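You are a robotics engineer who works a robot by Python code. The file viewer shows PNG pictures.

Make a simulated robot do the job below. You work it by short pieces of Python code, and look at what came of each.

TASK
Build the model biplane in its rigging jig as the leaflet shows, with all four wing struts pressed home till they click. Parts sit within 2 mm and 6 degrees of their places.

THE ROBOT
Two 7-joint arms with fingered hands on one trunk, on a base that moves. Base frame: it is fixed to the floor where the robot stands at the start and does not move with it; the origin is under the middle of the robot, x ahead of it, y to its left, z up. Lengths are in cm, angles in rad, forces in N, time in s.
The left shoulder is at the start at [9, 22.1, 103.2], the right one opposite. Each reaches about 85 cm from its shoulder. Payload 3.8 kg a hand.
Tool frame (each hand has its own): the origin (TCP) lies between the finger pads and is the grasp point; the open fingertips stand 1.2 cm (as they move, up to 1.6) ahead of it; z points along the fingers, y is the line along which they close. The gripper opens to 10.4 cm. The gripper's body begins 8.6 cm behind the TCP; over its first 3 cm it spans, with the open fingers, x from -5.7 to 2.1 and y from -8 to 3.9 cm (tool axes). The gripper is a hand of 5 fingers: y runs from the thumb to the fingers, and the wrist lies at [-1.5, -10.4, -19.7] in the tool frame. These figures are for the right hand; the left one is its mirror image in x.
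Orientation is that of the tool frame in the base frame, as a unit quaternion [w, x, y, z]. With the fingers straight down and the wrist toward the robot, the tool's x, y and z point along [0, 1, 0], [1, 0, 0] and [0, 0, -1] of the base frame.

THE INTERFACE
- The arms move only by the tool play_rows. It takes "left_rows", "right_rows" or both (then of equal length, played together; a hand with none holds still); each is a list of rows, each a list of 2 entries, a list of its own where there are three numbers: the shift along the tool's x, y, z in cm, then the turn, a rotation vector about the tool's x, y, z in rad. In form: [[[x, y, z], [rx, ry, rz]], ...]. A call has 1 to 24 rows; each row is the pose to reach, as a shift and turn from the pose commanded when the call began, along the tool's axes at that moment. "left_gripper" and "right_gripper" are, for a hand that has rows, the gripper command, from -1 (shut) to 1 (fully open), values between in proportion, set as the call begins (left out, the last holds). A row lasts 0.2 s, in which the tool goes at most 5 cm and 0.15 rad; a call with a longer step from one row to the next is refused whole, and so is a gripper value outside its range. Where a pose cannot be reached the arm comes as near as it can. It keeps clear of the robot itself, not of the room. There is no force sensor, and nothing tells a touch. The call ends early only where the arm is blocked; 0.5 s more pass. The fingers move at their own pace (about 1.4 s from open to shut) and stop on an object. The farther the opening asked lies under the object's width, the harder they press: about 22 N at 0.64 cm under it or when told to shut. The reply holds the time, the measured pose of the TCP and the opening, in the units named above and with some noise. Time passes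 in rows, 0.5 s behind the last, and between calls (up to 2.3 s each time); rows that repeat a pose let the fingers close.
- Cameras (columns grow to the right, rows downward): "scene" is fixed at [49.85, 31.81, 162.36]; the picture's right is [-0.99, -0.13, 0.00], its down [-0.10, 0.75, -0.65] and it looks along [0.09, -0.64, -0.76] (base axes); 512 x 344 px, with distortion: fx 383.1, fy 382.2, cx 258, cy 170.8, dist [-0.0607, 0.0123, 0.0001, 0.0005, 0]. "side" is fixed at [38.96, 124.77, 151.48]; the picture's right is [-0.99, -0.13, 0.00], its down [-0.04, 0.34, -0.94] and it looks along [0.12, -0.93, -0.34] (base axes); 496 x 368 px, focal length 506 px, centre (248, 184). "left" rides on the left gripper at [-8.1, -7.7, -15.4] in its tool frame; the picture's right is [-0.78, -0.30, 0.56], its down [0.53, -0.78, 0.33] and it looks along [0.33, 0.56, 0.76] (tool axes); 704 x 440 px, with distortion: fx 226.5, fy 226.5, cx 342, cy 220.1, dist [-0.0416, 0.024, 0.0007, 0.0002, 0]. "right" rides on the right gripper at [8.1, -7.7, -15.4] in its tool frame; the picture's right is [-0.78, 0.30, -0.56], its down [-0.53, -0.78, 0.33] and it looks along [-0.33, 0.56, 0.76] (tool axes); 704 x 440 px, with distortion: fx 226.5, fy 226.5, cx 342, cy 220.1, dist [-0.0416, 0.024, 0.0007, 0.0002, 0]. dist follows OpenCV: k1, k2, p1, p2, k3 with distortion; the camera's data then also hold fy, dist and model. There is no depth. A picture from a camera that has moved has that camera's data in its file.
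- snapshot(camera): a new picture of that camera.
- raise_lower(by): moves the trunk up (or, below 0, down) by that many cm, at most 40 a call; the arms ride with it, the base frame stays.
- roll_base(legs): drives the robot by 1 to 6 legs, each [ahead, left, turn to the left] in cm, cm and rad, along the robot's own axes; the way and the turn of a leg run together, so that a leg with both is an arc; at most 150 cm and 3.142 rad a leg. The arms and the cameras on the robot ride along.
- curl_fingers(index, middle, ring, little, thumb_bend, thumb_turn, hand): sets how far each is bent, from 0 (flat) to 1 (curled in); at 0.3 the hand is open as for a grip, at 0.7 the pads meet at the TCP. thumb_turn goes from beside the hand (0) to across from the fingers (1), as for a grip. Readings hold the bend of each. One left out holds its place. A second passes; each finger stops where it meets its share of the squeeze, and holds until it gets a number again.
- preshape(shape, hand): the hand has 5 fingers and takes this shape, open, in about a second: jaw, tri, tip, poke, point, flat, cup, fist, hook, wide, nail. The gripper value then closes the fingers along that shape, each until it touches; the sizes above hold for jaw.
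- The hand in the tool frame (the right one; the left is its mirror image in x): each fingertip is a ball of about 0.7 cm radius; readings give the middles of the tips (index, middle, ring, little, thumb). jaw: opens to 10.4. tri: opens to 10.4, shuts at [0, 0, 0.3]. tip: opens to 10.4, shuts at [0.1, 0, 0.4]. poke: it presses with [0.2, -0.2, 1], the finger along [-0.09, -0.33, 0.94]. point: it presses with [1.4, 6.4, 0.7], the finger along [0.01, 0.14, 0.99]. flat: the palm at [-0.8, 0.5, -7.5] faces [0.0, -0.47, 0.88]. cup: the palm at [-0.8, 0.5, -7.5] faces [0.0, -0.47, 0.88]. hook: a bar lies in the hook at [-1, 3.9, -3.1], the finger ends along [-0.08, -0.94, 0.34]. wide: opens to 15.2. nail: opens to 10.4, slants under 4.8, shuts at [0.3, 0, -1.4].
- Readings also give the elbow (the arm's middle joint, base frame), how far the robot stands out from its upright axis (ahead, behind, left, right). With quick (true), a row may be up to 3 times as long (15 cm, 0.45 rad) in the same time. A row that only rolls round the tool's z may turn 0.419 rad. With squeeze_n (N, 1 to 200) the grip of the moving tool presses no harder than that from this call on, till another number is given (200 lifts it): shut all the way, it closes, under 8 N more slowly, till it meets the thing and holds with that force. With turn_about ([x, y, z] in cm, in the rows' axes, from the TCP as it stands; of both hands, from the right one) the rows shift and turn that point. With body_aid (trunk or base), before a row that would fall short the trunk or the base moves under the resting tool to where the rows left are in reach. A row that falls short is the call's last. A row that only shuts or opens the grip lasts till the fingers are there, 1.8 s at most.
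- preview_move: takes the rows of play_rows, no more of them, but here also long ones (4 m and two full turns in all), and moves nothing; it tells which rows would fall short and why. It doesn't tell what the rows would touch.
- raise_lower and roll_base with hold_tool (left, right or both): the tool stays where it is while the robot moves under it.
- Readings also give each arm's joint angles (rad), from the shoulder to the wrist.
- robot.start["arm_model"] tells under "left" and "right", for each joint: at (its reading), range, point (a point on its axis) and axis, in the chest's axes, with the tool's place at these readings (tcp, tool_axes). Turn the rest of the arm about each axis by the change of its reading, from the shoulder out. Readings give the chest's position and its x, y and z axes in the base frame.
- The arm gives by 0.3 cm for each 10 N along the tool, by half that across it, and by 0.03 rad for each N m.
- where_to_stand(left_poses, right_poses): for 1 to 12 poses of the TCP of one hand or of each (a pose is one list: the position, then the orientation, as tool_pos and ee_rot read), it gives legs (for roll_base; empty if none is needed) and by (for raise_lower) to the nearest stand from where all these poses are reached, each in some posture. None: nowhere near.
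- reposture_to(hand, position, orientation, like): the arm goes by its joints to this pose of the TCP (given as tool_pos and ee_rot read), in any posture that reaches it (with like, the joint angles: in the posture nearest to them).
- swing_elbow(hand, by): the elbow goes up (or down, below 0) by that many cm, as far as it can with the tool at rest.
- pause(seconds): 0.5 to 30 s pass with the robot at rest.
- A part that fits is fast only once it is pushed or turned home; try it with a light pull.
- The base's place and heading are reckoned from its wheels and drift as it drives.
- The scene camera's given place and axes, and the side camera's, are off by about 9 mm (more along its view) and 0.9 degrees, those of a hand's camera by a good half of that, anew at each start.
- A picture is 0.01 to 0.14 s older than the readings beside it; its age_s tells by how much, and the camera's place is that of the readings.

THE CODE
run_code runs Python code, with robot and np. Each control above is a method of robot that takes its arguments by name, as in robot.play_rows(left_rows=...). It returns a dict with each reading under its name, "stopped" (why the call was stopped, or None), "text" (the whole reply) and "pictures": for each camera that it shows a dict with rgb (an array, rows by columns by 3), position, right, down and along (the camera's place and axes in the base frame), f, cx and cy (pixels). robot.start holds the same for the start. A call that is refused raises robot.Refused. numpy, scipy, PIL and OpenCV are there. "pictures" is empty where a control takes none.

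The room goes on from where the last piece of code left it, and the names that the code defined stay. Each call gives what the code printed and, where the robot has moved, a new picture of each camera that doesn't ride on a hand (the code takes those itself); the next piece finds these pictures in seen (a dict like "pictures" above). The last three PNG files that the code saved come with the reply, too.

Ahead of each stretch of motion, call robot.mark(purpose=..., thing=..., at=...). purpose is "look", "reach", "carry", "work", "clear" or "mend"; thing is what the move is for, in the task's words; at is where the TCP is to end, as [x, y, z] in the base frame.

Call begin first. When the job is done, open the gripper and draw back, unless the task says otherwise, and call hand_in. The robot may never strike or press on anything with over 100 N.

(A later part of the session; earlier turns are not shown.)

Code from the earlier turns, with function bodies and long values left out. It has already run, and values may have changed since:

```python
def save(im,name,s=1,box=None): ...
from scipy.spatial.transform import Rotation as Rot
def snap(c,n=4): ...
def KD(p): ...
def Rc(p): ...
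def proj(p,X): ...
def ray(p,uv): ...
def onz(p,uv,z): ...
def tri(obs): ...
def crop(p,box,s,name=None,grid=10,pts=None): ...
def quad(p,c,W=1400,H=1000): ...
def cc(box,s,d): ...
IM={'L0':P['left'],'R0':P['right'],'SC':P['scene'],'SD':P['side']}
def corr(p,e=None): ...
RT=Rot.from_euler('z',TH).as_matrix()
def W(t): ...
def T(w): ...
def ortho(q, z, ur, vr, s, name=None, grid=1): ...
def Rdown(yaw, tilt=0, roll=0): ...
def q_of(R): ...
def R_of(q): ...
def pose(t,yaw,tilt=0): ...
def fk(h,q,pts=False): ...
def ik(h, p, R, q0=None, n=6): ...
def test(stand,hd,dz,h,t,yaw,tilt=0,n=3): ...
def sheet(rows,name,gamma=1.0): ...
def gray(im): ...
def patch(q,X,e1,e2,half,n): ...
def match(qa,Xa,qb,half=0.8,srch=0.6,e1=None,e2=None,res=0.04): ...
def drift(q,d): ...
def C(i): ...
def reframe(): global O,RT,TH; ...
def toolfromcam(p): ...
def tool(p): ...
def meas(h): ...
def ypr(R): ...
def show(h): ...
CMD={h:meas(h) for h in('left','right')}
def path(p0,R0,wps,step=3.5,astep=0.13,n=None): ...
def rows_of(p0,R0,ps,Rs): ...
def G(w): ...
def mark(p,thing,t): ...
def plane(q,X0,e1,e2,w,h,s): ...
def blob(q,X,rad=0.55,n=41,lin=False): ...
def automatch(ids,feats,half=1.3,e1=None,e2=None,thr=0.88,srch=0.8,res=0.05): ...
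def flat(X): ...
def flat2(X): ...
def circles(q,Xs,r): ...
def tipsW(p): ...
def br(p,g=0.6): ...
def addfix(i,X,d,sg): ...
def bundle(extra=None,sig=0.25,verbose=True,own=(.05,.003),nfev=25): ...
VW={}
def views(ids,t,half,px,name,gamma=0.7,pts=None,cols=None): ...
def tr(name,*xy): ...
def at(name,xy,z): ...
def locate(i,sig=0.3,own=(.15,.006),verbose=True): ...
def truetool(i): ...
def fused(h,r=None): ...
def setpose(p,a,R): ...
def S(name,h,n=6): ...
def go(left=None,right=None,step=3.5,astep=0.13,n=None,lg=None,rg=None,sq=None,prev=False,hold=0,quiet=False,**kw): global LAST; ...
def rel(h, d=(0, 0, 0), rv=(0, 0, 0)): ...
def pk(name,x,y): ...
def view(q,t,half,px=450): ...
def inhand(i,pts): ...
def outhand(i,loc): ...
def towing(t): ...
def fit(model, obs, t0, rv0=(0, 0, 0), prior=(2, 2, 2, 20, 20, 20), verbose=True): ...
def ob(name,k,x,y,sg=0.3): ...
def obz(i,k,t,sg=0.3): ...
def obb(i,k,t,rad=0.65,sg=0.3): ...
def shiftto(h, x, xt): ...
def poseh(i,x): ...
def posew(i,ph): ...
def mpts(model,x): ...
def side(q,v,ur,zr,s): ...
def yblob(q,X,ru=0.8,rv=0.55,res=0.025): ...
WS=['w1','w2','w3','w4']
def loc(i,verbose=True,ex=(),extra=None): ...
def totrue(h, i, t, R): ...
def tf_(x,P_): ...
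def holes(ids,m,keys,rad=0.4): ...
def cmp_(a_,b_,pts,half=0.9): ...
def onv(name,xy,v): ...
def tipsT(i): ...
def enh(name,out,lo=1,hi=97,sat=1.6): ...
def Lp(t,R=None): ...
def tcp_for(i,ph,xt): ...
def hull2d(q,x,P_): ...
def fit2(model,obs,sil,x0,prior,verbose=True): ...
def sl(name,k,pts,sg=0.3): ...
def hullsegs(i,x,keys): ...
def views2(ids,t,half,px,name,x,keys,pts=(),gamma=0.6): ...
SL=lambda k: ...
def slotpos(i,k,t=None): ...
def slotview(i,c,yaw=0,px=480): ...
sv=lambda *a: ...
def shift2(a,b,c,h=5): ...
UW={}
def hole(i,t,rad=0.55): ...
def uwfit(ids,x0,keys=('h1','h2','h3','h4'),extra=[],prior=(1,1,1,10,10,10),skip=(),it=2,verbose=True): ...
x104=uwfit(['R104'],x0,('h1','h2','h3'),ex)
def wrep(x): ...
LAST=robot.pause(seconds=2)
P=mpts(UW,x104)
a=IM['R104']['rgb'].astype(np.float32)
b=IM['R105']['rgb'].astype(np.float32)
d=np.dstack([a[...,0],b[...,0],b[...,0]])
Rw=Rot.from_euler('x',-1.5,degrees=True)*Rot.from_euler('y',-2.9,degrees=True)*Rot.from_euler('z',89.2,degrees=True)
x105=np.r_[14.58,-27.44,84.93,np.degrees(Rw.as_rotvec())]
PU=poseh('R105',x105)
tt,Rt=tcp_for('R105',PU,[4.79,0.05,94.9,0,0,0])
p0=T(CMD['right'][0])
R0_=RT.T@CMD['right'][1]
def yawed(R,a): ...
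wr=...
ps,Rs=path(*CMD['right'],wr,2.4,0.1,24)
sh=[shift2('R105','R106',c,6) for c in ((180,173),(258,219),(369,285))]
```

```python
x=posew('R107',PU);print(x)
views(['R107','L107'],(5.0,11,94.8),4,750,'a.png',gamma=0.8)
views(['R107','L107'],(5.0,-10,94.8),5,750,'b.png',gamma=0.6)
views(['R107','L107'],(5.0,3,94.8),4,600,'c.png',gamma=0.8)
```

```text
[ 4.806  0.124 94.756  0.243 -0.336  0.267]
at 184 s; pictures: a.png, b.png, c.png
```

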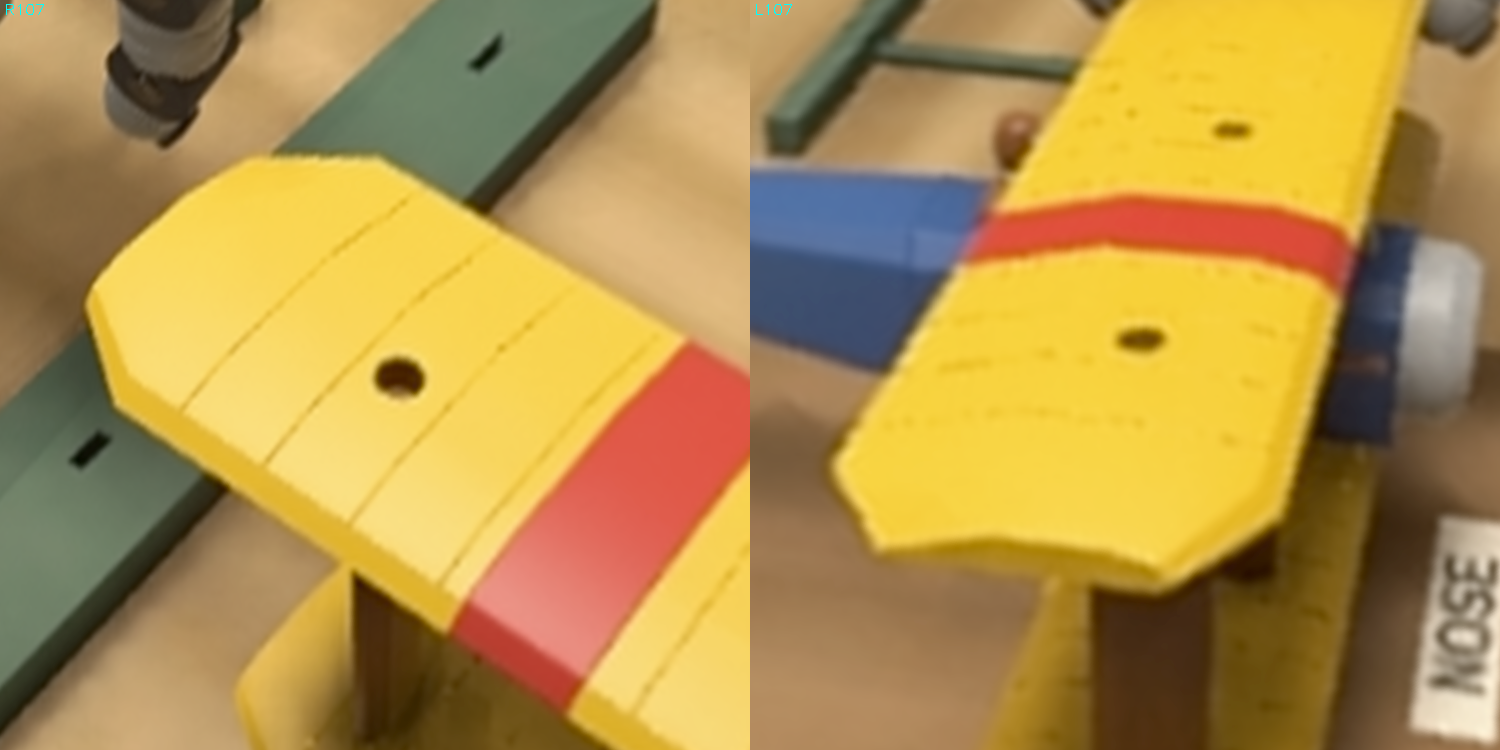

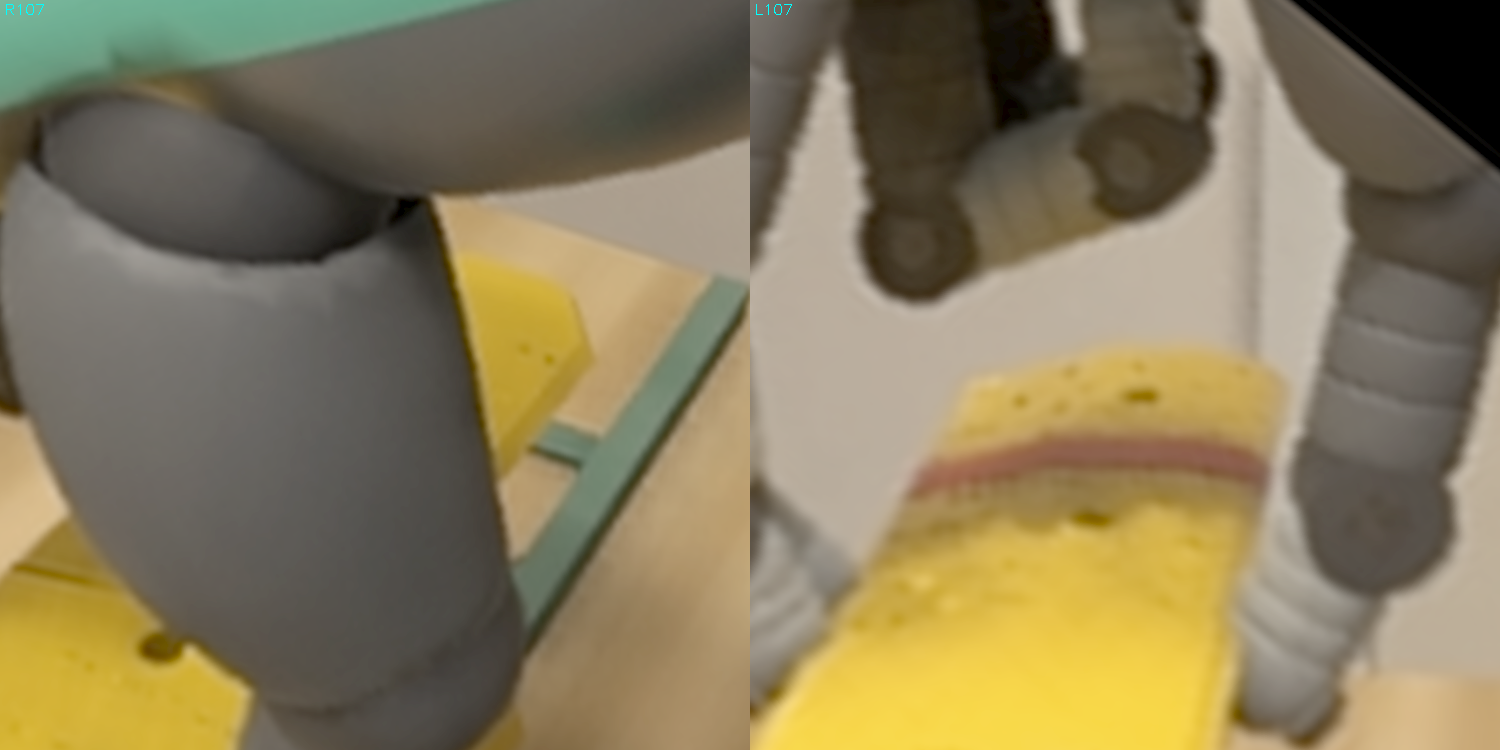

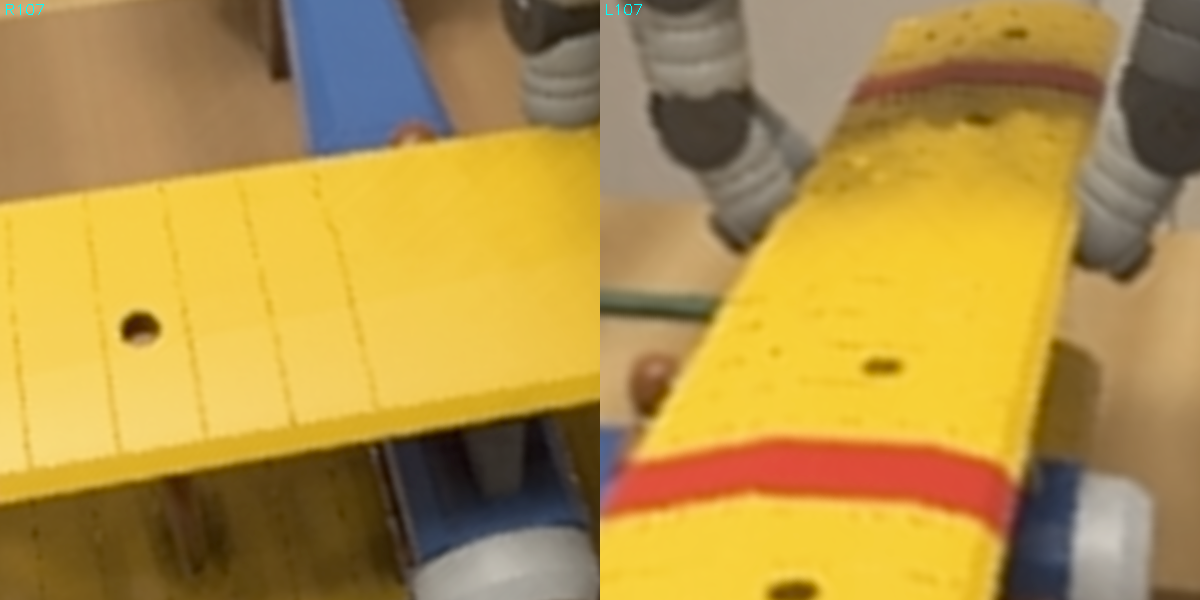

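```python
print('h1',tr('a.png',(400,377),(1141,339)));print('h2',tr('c.png',(141,328),(882,366)));print('h3',tr('b.png',(161,648),(1092,519)))
for k,a_,b_ in [('A',(380,157),(830,468)),('B',(250,158),(877,549)),('D',(115,403),(1280,522))]: print(k,tr('a.png',a_,b_))
obs=[ob('a.png','h1',400,377,.2),ob('a.png','h1',1141,339,.2),ob('c.png','h2',141,328,.2),ob('c.png','h2',882,366,.2),ob('b.png','h3',161,648,.3),ob('b.png','h3',1092,519,.25),ob('b.png','h4',1140,395,.2),
 ob('a.png','A',380,157,.7),ob('a.png','A',830,468,.7),ob('a.png','D',115,403,.7),ob('a.png','D',1280,522,.7)]
x107=fit(UW,obs,x[:3],x[3:],prior=(1,1,1,5,5,5));wrep(x107)
views(['L97','L100','L104','L105','R100','R96'],(4.8,-7.7,92.4),3.0,480,'a.png',gamma=0.7,cols=3)
views(['L97','L100','L104','L105','R100','R96'],(4.8,7.7,92.4),3.0,480,'b.png',gamma=0.7,cols=3)
```

```text
h1 (array([ 4.935, 10.654, 95.075]), np.float64(0.4))
h2 (array([ 4.922,  5.136, 94.888]), np.float64(0.3))
h3 (array([ 4.874, -4.867, 94.588]), np.float64(0.1))
A (array([ 7.672, 12.956, 94.574]), np.float64(0.6))
B (array([ 6.734, 14.169, 94.615]), np.float64(0.3))
D (array([ 3.051, 13.023, 94.718]), np.float64(0.8))
h1 ri [-0.07  0.36] h1 le [-0.6   0.25] h2 ri [-0.36  0.12] h2 le [-0.38  0.05] h3 ri [-0.19 -0.  ] h3 le [-0.05 -0.02] h4 le [-0.08 -0.02] A ri [-0.1   0.19] A le [-1.34 -1.8 ] D ri [0.04 0.2 ] D le [-1.9  -2.13] 
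pose [ 4.897  0.151 94.749  1.753  2.208 -0.288] sd [0.01  0.01  0.012 0.083 1.032 0.072]
holes [[4.956, 10.646, 95.069], [4.925, 5.149, 94.902], [4.869, -4.846, 94.597], [4.838, -10.344, 94.429]] TE-up deg -2.21 h1-end up deg 1.75
at 184 s; pictures: a.png, b.png
```

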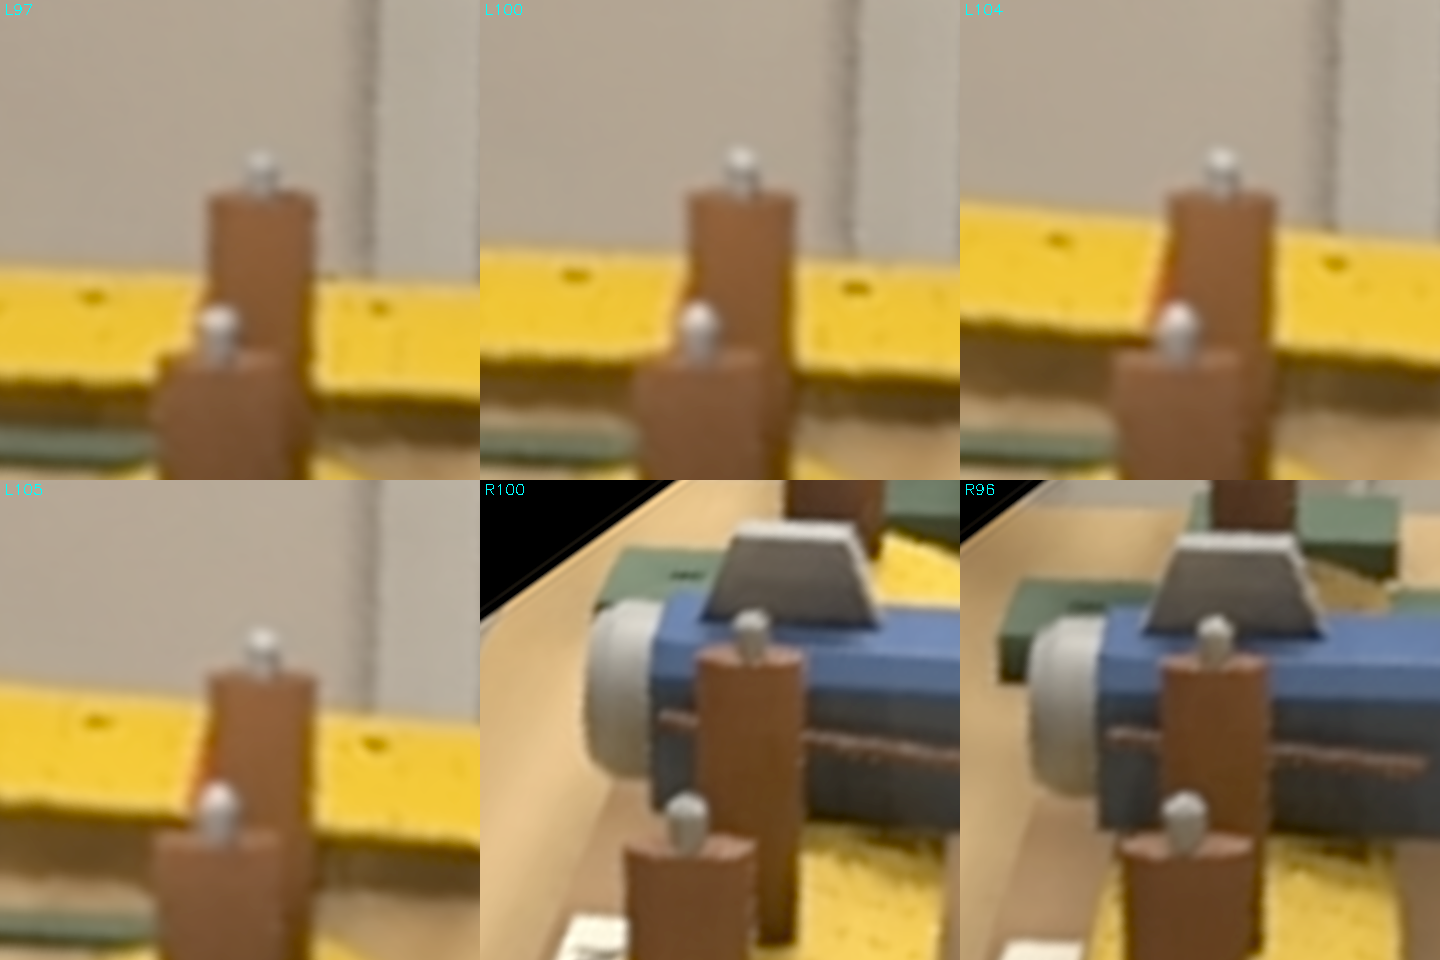

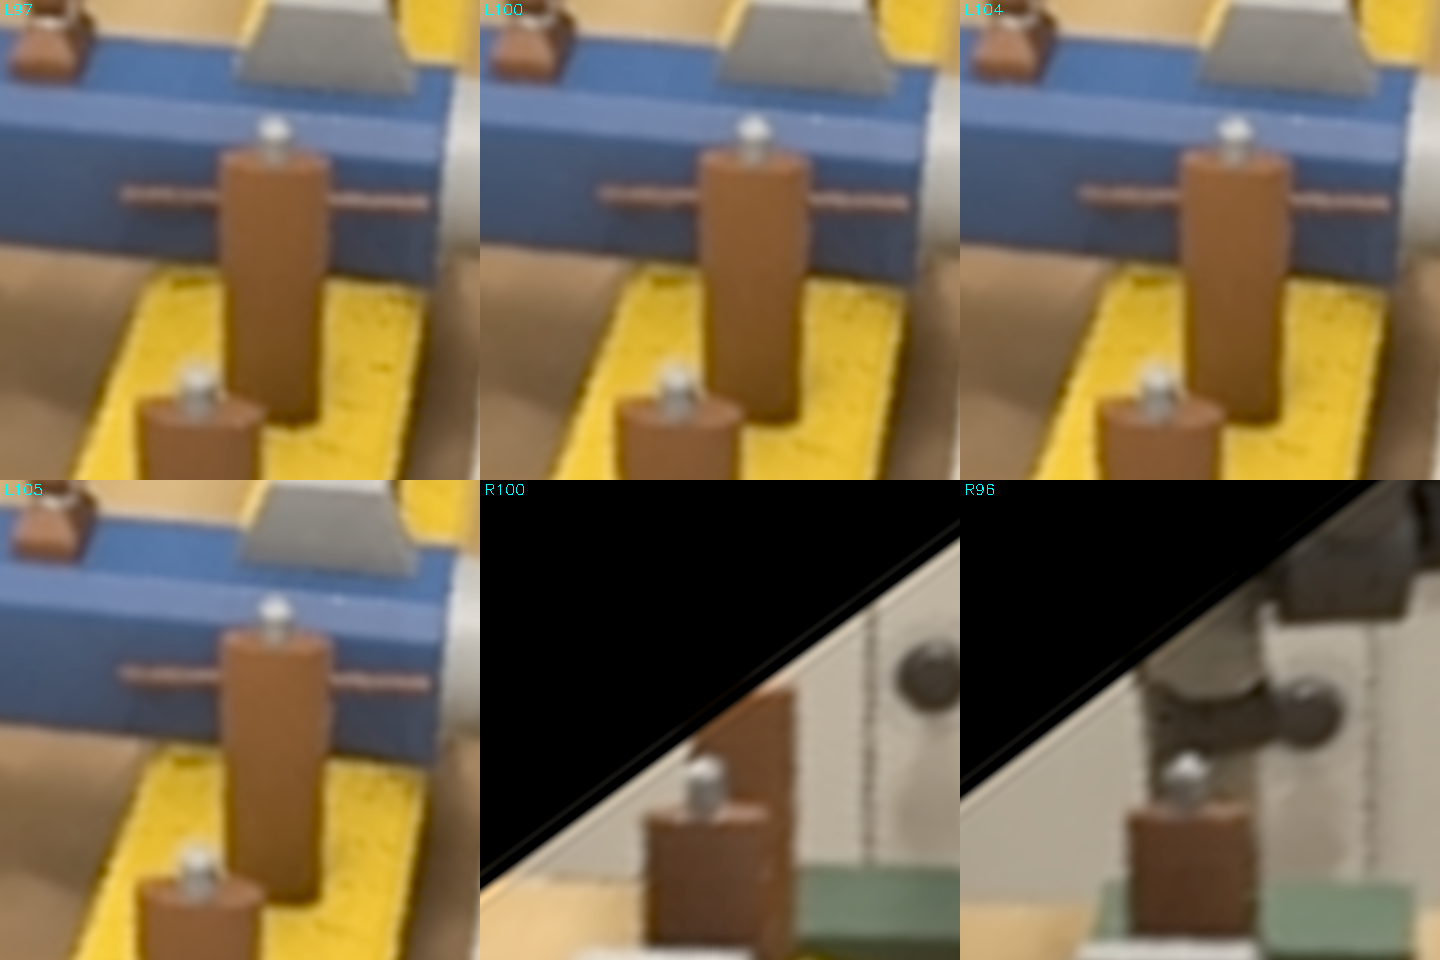

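```python
p4=tr('a.png',(742,168),(1221,168),(262,648),(687,812),(1184,812));p3=tr('a.png',(700,322),(1178,322),(219,802),(751,627),(1215,634));p2=tr('b.png',(754,133),(275,613),(705,776))
print(p4,p3,p2)
for z in (92.40,92.45): print(z,at('b.png',(677,384),z),at('b.png',(198,864),z),at('b.png',(275,613),z),at('a.png',(219,802),z),at('a.png',(262,648),z))
# the struts' feet seen from the right camera now
segs=[]
for u,v in ((4.76,10.56),(4.78,5.06)): segs+=hullsegs('R107',np.array([u,v,87.47,0,0,0]),['body'])
views(['R107'],(4.7,7.7,88.5),4.5,800,'c.png',gamma=0.45,pts=segs)
views(['R107'],(4.7,7.7,88.5),4.5,800,'b.png',gamma=0.45)
```

```text
(array([  4.783, -10.287,  92.428]), np.float64(0.4)) (array([ 4.781, -4.9  , 92.456]), np.float64(0.4)) (array([ 4.804,  5.16 , 92.46 ]), np.float64(0.3))
92.4 [ 4.769 10.644 92.4  ] [ 4.752 10.642 92.4  ] [ 4.792  5.06  92.4  ] [ 4.774 -5.035 92.4  ] [  4.778 -10.366  92.4  ]
92.45 [ 4.756 10.706 92.45 ] [ 4.739 10.705 92.45 ] [ 4.779  5.142 92.45 ] [ 4.761 -4.917 92.45 ] [  4.765 -10.229  92.45 ]
at 184 s; pictures: c.png, b.png
```

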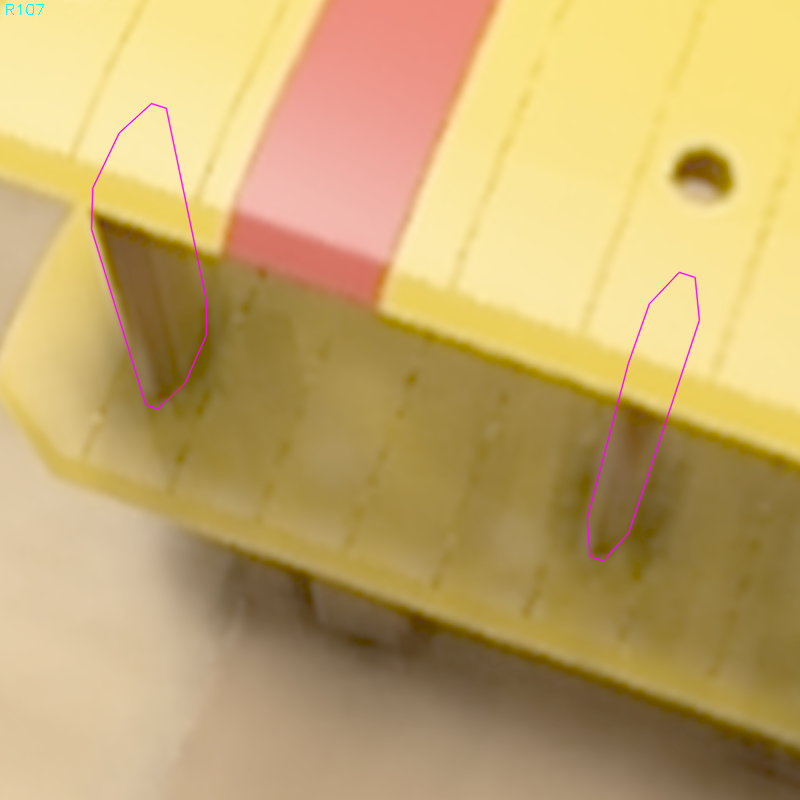

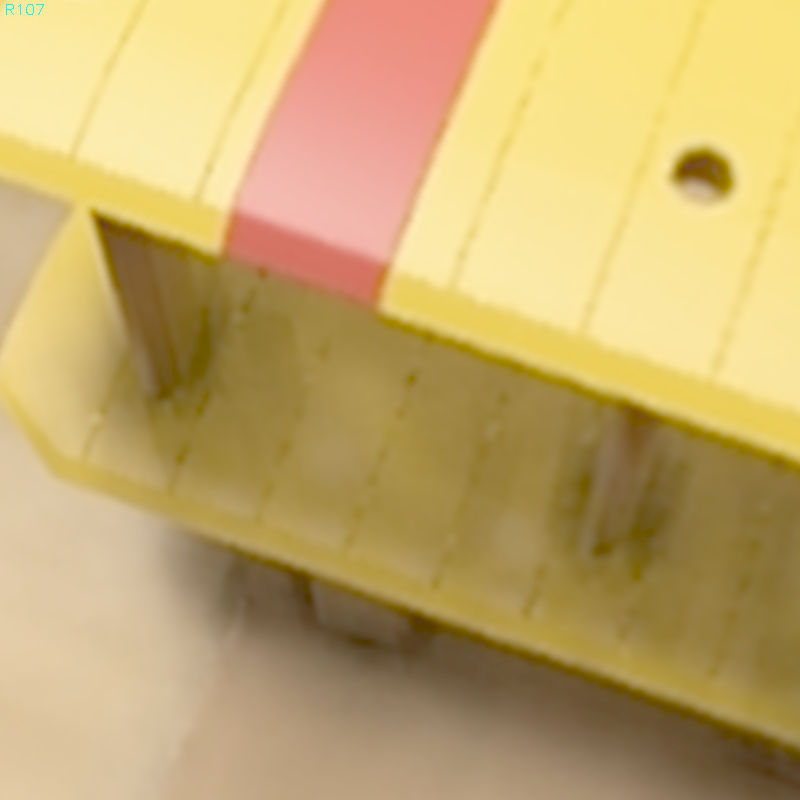

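```python
PU=poseh('R107',x107)
wp=shiftto('right',x107,[4.775,0.09,93.68,0,0,0]);print(wp[0]-T(CMD['right'][0]))
go(right=[wp],n=4)
S('R108','right');S('L108','left');loc('L108',ex=WS);loc('R108',ex=WS)
x=posew('R108',PU);print(x)
def uwmeas(n,x):
    P=mpts(UW,x); obs=[]
    for i,ks in (('R%d'%n,['h1','h2']),('L%d'%n,['h1','h2','h3','h4'])):
        for k in ks:
            c=proj(C(i),W(P[k]))[0]; r=int(round(0.45*226/np.linalg.norm(C(i)['position']-W(P[k]))))+1
            for _ in range(3):
                im=crop(IM[i],(int(round(c[0]))-r,int(round(c[1]))-r,int(round(c[0]))+r+1,int(round(c[1]))+r+1),4,grid=0).astype(float)
                g=im[...,:2].mean(2); bg=np.median(np.r_[g[0],g[-1],g[:,0],g[:,-1]]); w=np.clip((0.87-g/bg)/0.25,0,1)
                if w.sum()<4: c=None;break
                yy,xx=np.mgrid[:g.shape[0],:g.shape[1]]
                c=np.array([int(round(c[0]))-r+((w*xx).sum()/w.sum()+.5)/4-.5,int(round(c[1]))-r+((w*yy).sum()/w.sum()+.5)/4-.5])
            if c is not None: obs.append((k,C(i),c,0.2))
    y=fit(UW,obs,x[:3],x[3:],prior=(1,1,1,5,0.3,5)); wrep(y); return y
x108=uwmeas(108,x)
P=mpts(UW,x108)
views(['R108','L108'],(4.8,7,93.6),7,750,'a.png',gamma=0.8,pts=[P[k] for k in UW])
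```

```text
[-0.093 -0.071 -0.966]
right T [ 5.347 -2.859 93.29 ] ypr [ 1.1  -6.62  1.04] err [ 0.191 -0.044 -0.076] [-0.   -0.26 -0.05] w 3.96 q [ 1.84  0.64 -1.28  2.26  0.97 -1.74  1.46]
L108 n 12 rms 0.08 {} own [ 0.019  0.054 -0.002  0.001  0.001 -0.   ] tool [ 9.259 20.579 91.251] [-90.133  -0.112   0.071] minus given [ 0.03   0.056 -0.023]
    ['n0']
R108 n 22 rms 0.06 {} own [-0.11  -0.024 -0.041 -0.     0.001  0.   ] tool [ 5.314 -2.734 93.261] [ 1.132 -6.617  1.074] minus given [-0.033  0.126 -0.029]
    ['n0', 'n1']
[ 4.91   0.101 93.719 -0.206  0.072 -0.3  ]
h1 ri [-0.05  0.06] h2 ri [-0.26  0.3 ] h1 le [-1.19 -0.27] h2 le [-0.56  0.82] h3 le [4.15 6.05] h4 le [-3.14 -1.59] 
pose [ 4.964  0.067 93.552  1.898  0.072  0.988] sd [0.073 0.011 0.106 0.603 0.3   0.418]
holes [[4.783, 10.559, 93.9], [4.878, 5.063, 93.718], [5.05, -4.93, 93.386], [5.145, -10.426, 93.204]] TE-up deg -0.06 h1-end up deg 1.9
at 186 s; pictures: scene, side, a.png
```

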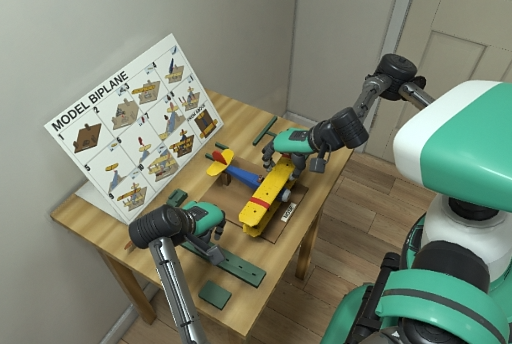

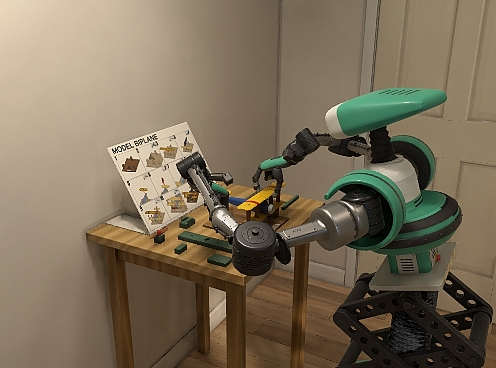

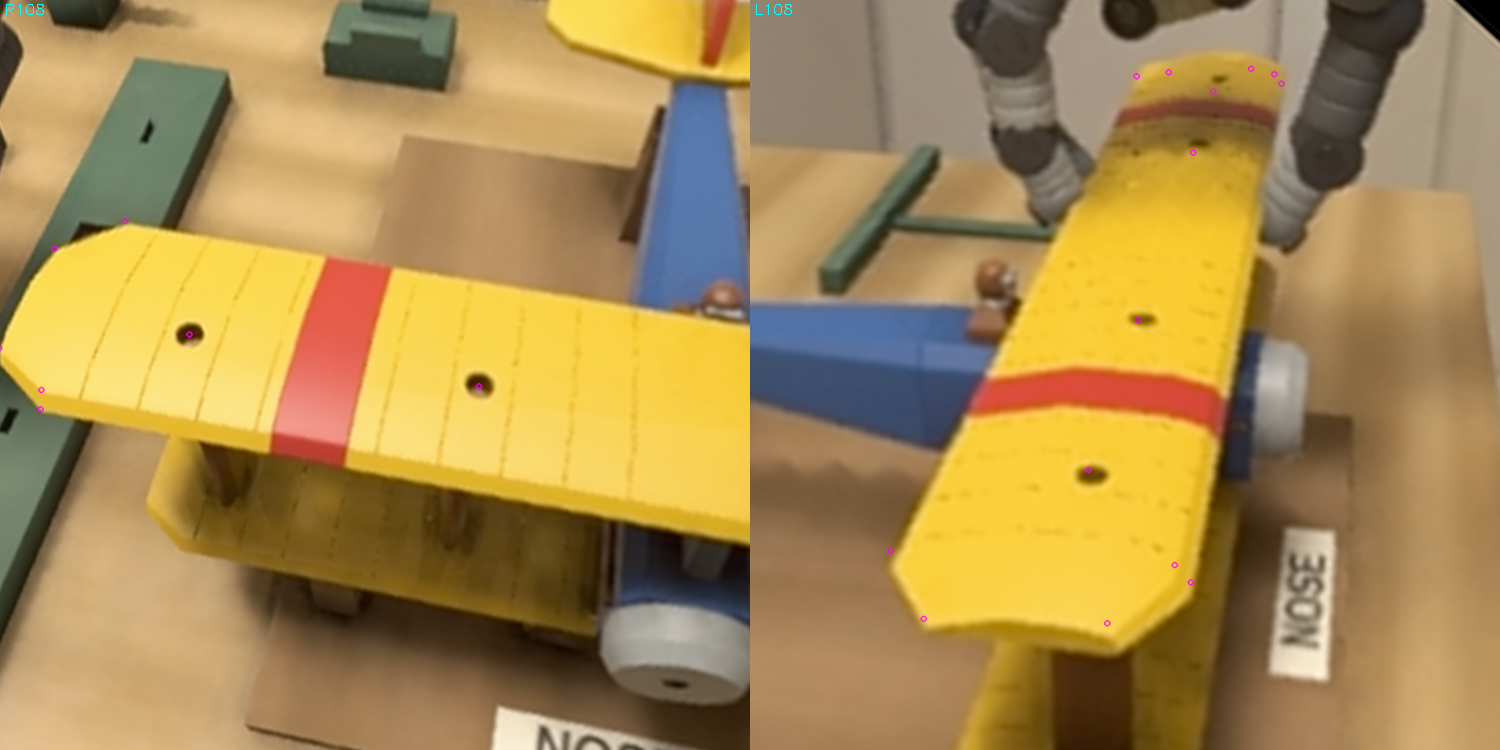

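```python
def uwviews(n,x):
    P=mpts(UW,x); vs=[];ids=[]
    for i,k in (('R%d'%n,'h1'),('R%d'%n,'h2'),('R%d'%n,'h3'),('L%d'%n,'h1'),('L%d'%n,'h2'),('L%d'%n,'h3'),('L%d'%n,'h4')):
        views([i],P[k],1.0,360,'a.png',gamma=0.8); vs+=VW['a.png'][1]; ids.append(i)
    vs.append({'rgb':np.zeros((360,360,3),np.uint8)})
    sheet([vs[:4],vs[4:]],'a.png'); VW['a.png']=(ids,vs,360,4)
uwviews(108,x)
```

```text
at 186 s; pictures: a.png
```

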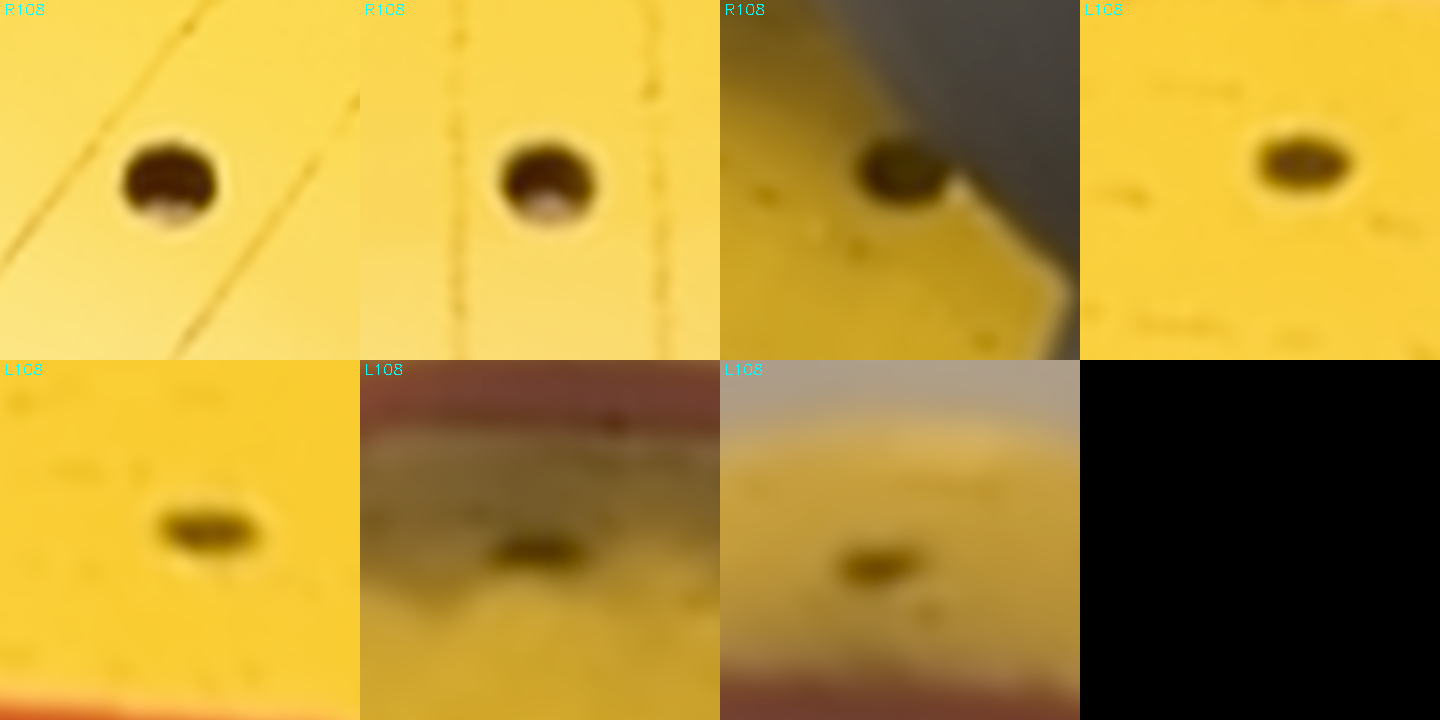

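```python
def uwpick(x,pts,pitch_sd=0.3):
    ks=['h1','h2','h3','h1','h2','h3','h4']
    obs=[ob('a.png',k,*p,0.2) for k,p in zip(ks,pts) if p is not None]
    y=fit(UW,obs,x[:3],x[3:],prior=(1,1,1,5,pitch_sd,5)); wrep(y); return y
x108=uwpick(x,[(170,185),(548,186),(903,172),(1304,164),(209,531),(538,553),(880,566)])
print(LAST['right_fingertips'])
```

```text
h1 ri [-0.09  0.23] h2 ri [-0.07  0.13] h3 ri [-0.66  0.03] h1 le [-0.86 -0.01] h2 le [-0.6   0.06] h3 le [-0.24 -0.03] h4 le [-0.06 -0.08] 
pose [ 4.875  0.057 93.728  0.702  0.072  0.519] sd [0.009 0.009 0.012 0.082 0.3   0.067]
holes [[4.78, 10.556, 93.856], [4.83, 5.056, 93.789], [4.92, -4.943, 93.666], [4.97, -10.442, 93.599]] TE-up deg -0.07 h1-end up deg 0.7
[[0.96, 2.65, 0.4], [-0.9, 2.75, 0.43], [-2.57, -0.43, -6.47], [-3.7, -0.57, -7.11], [-0.01, -2.79, 0.3]]
at 186 s; pictures: none, as the robot has not moved
```

```python
x108c=x108+[-0.05,0,0,0,0,0.18]
PU=poseh('R108',x108c)
wp=shiftto('right',x108c,[4.775,0.09,93.33,0,0,0]);print(wp[0]-T(CMD['right'][0]))
go(right=[wp],n=2)
S('R109','right');S('L109','left');loc('L109',ex=WS);loc('R109',ex=WS)
x=posew('R109',PU);print(x);print(LAST['right_fingertips'])
uwviews(109,x)
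```

```text
[-0.085  0.025 -0.362]
right T [ 5.165 -2.901 92.927] ypr [ 0.71 -6.77  0.63] err [ 0.093 -0.111 -0.077] [ 0.28 -0.34  0.21] w 3.96 q [ 1.84  0.64 -1.29  2.27  0.96 -1.76  1.47]
L109 n 12 rms 0.09 {} own [ 0.016  0.053  0.003  0.001  0.001 -0.   ] tool [ 9.265 20.57  91.249] [-90.135  -0.105   0.07 ] minus given [ 0.034  0.052 -0.025]
    ['n0']
R109 n 22 rms 0.07 {} own [-0.09  -0.051 -0.023 -0.001  0.    -0.   ] tool [ 5.174 -2.785 92.913] [ 0.718 -6.797  0.658] minus given [ 0.009  0.116 -0.014]
    ['n0', 'n1']
[ 4.706  0.013 93.359  0.292 -0.116  0.238]
[[0.96, 2.65, 0.4], [-0.9, 2.75, 0.43], [-2.57, -0.43, -6.47], [-3.7, -0.57, -7.11], [-0.01, -2.79, 0.3]]
at 187 s; pictures: scene, side, a.png
```

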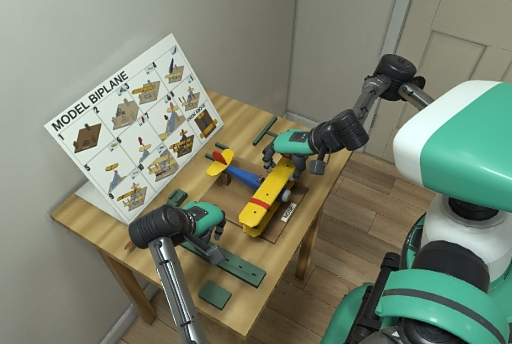

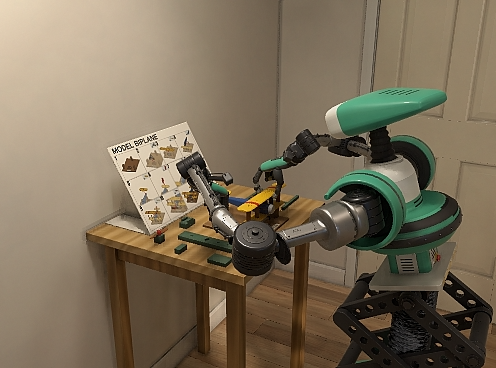

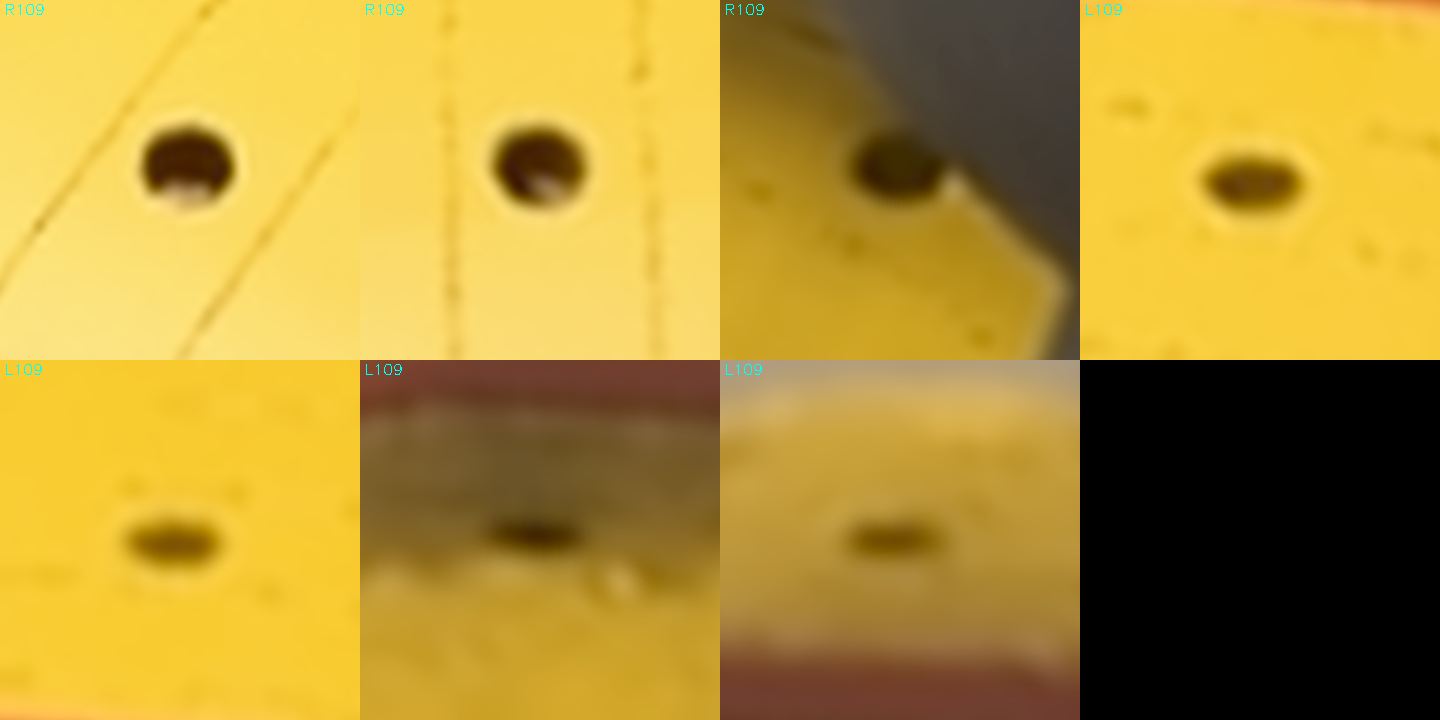

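```python
x109=uwpick(x,[(188,167),(540,168),(898,167),(1253,184),(173,543),(535,536),(893,539)])
go(right=[rel('right',(0.02,0.04,-0.1),(-0.15,0,-0.1)),rel('right',(0.02,0.04,-0.42),(-0.2,0,-0.1))],n=3,step=0.15)
S('R110','right');S('L110','left');loc('L110',ex=WS);loc('R110',ex=WS)
x=posew('R110',PU);print(x);print(LAST['right_fingertips'])
LP3=[(3.5,12.5,87.3),(6.2,12.5,87.3),(4.7,10.6,87.6),(1.8,1,89.5),(9.2,0,91.8),(12,1.2,89)]
cmp_('L105','L110',LP3)
uwviews(110,x)
```

```text
h1 ri [-0.07  0.25] h2 ri [-0.05  0.08] h3 ri [-0.51 -0.06] h1 le [-0.57  0.01] h2 le [-0.38 -0.06] h3 le [-0.06  0.08] h4 le [-0.05 -0.2 ] 
pose [ 4.759  0.01  93.374  0.235 -0.116  0.098] sd [0.009 0.009 0.012 0.087 0.3   0.069]
holes [[4.741, 10.51, 93.417], [4.75, 5.01, 93.395], [4.767, -4.99, 93.354], [4.777, -10.49, 93.331]] TE-up deg 0.12 h1-end up deg 0.23
right T [ 5.072 -2.809 92.631] ypr [ 0.46 -6.62  0.18] err [-0.02  -0.059  0.047] [ 0.04 -0.19  0.01] w 3.96 q [ 1.85  0.63 -1.31  2.27  0.96 -1.75  1.48]
L110 n 12 rms 0.09 {} own [-0.004  0.052 -0.012  0.001  0.002 -0.001] tool [ 9.249 20.577 91.238] [-90.12  -0.13   0.08] minus given [0.067 0.046 0.015]
    ['n0']
R110 n 23 rms 0.07 {} own [-0.039 -0.053 -0.003 -0.    -0.    -0.002] tool [ 5.103 -2.743 92.633] [ 0.4   -6.664  0.234] minus given [0.032 0.066 0.002]
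    ['n0', 'n1']
[ 4.655  0.061 93.058 -0.131  0.014 -0.13 ]
[[0.96, 2.65, 0.4], [-0.9, 2.75, 0.43], [-2.57, -0.43, -6.47], [-3.7, -0.57, -7.11], [-0.05, -2.81, 0.34]]
L105 L110 (3.5, 12.5, 87.3) [0.101 0.199] 0.92
L105 L110 (4.7, 10.6, 87.6) [-0.028  0.162] 0.95
L105 L110 (9.2, 0, 91.8) [-0.017  0.003] 0.99
L105 L110 (12, 1.2, 89) [-0.023 -0.028] 0.91
at 187 s; pictures: scene, side, a.png
```

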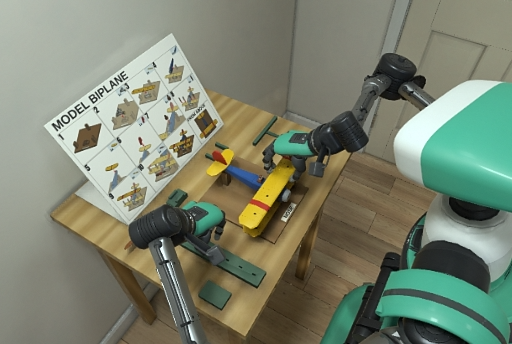

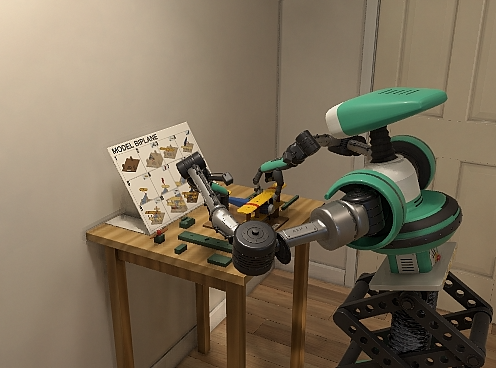

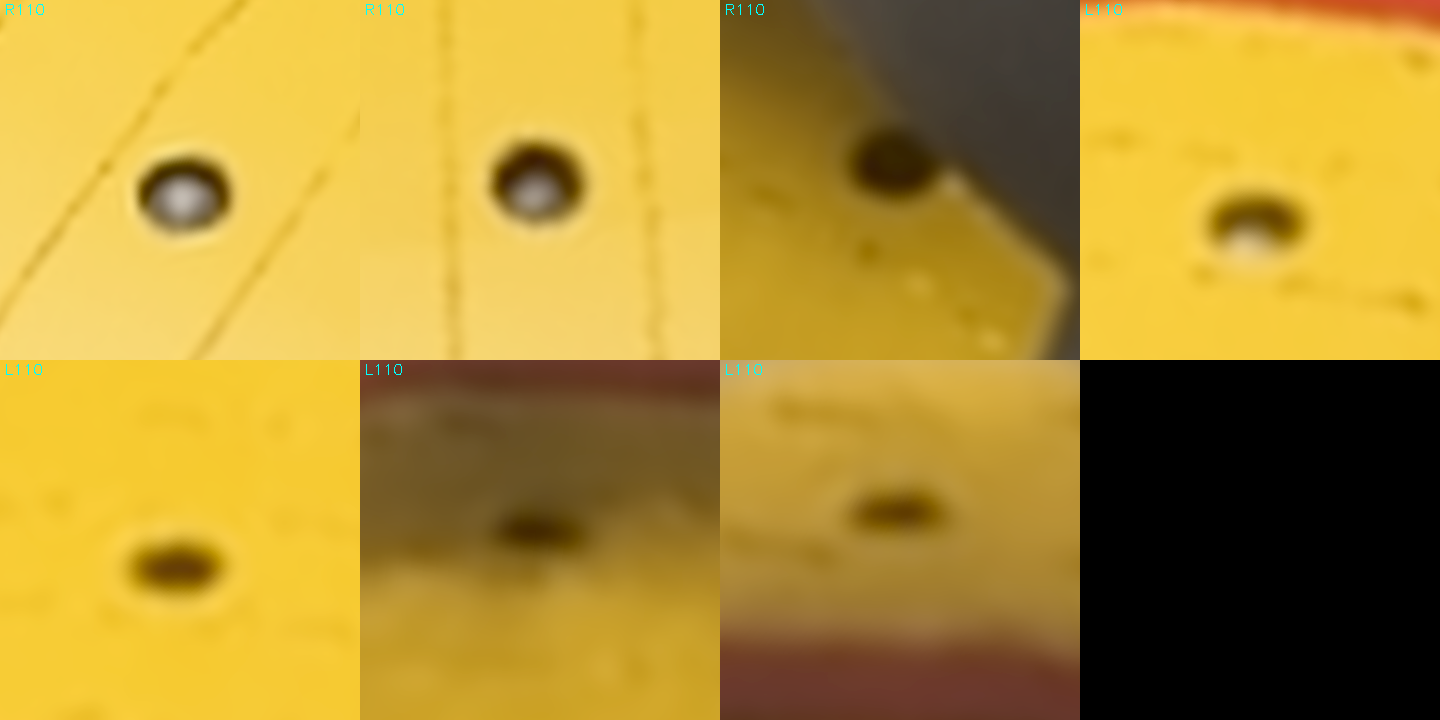

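```python
x110=uwpick(x,[(184,195),(538,183),(895,162),(1257,225),(177,568),(541,531),(899,512)])
views(['L105','L110'],(4.8,3,90),9,700,'b.png',gamma=0.6)
save(IM['R110'],'c.png',2)
```

```text
h1 ri [-0.04  0.19] h2 ri [-0.17  0.09] h3 ri [-0.5   0.13] h1 le [-0.75 -0.01] h2 le [-0.47 -0.01] h3 le [-0.27  0.09] h4 le [-0.17 -0.09] 
pose [ 4.694  0.076 93.03  -1.349  0.014 -0.267] sd [0.01  0.009 0.013 0.088 0.3   0.07 ]
holes [[4.742, 10.573, 92.783], [4.717, 5.075, 92.912], [4.67, -4.922, 93.148], [4.645, -10.421, 93.277]] TE-up deg -0.01 h1-end up deg -1.35
at 187 s; pictures: b.png, c.png
```

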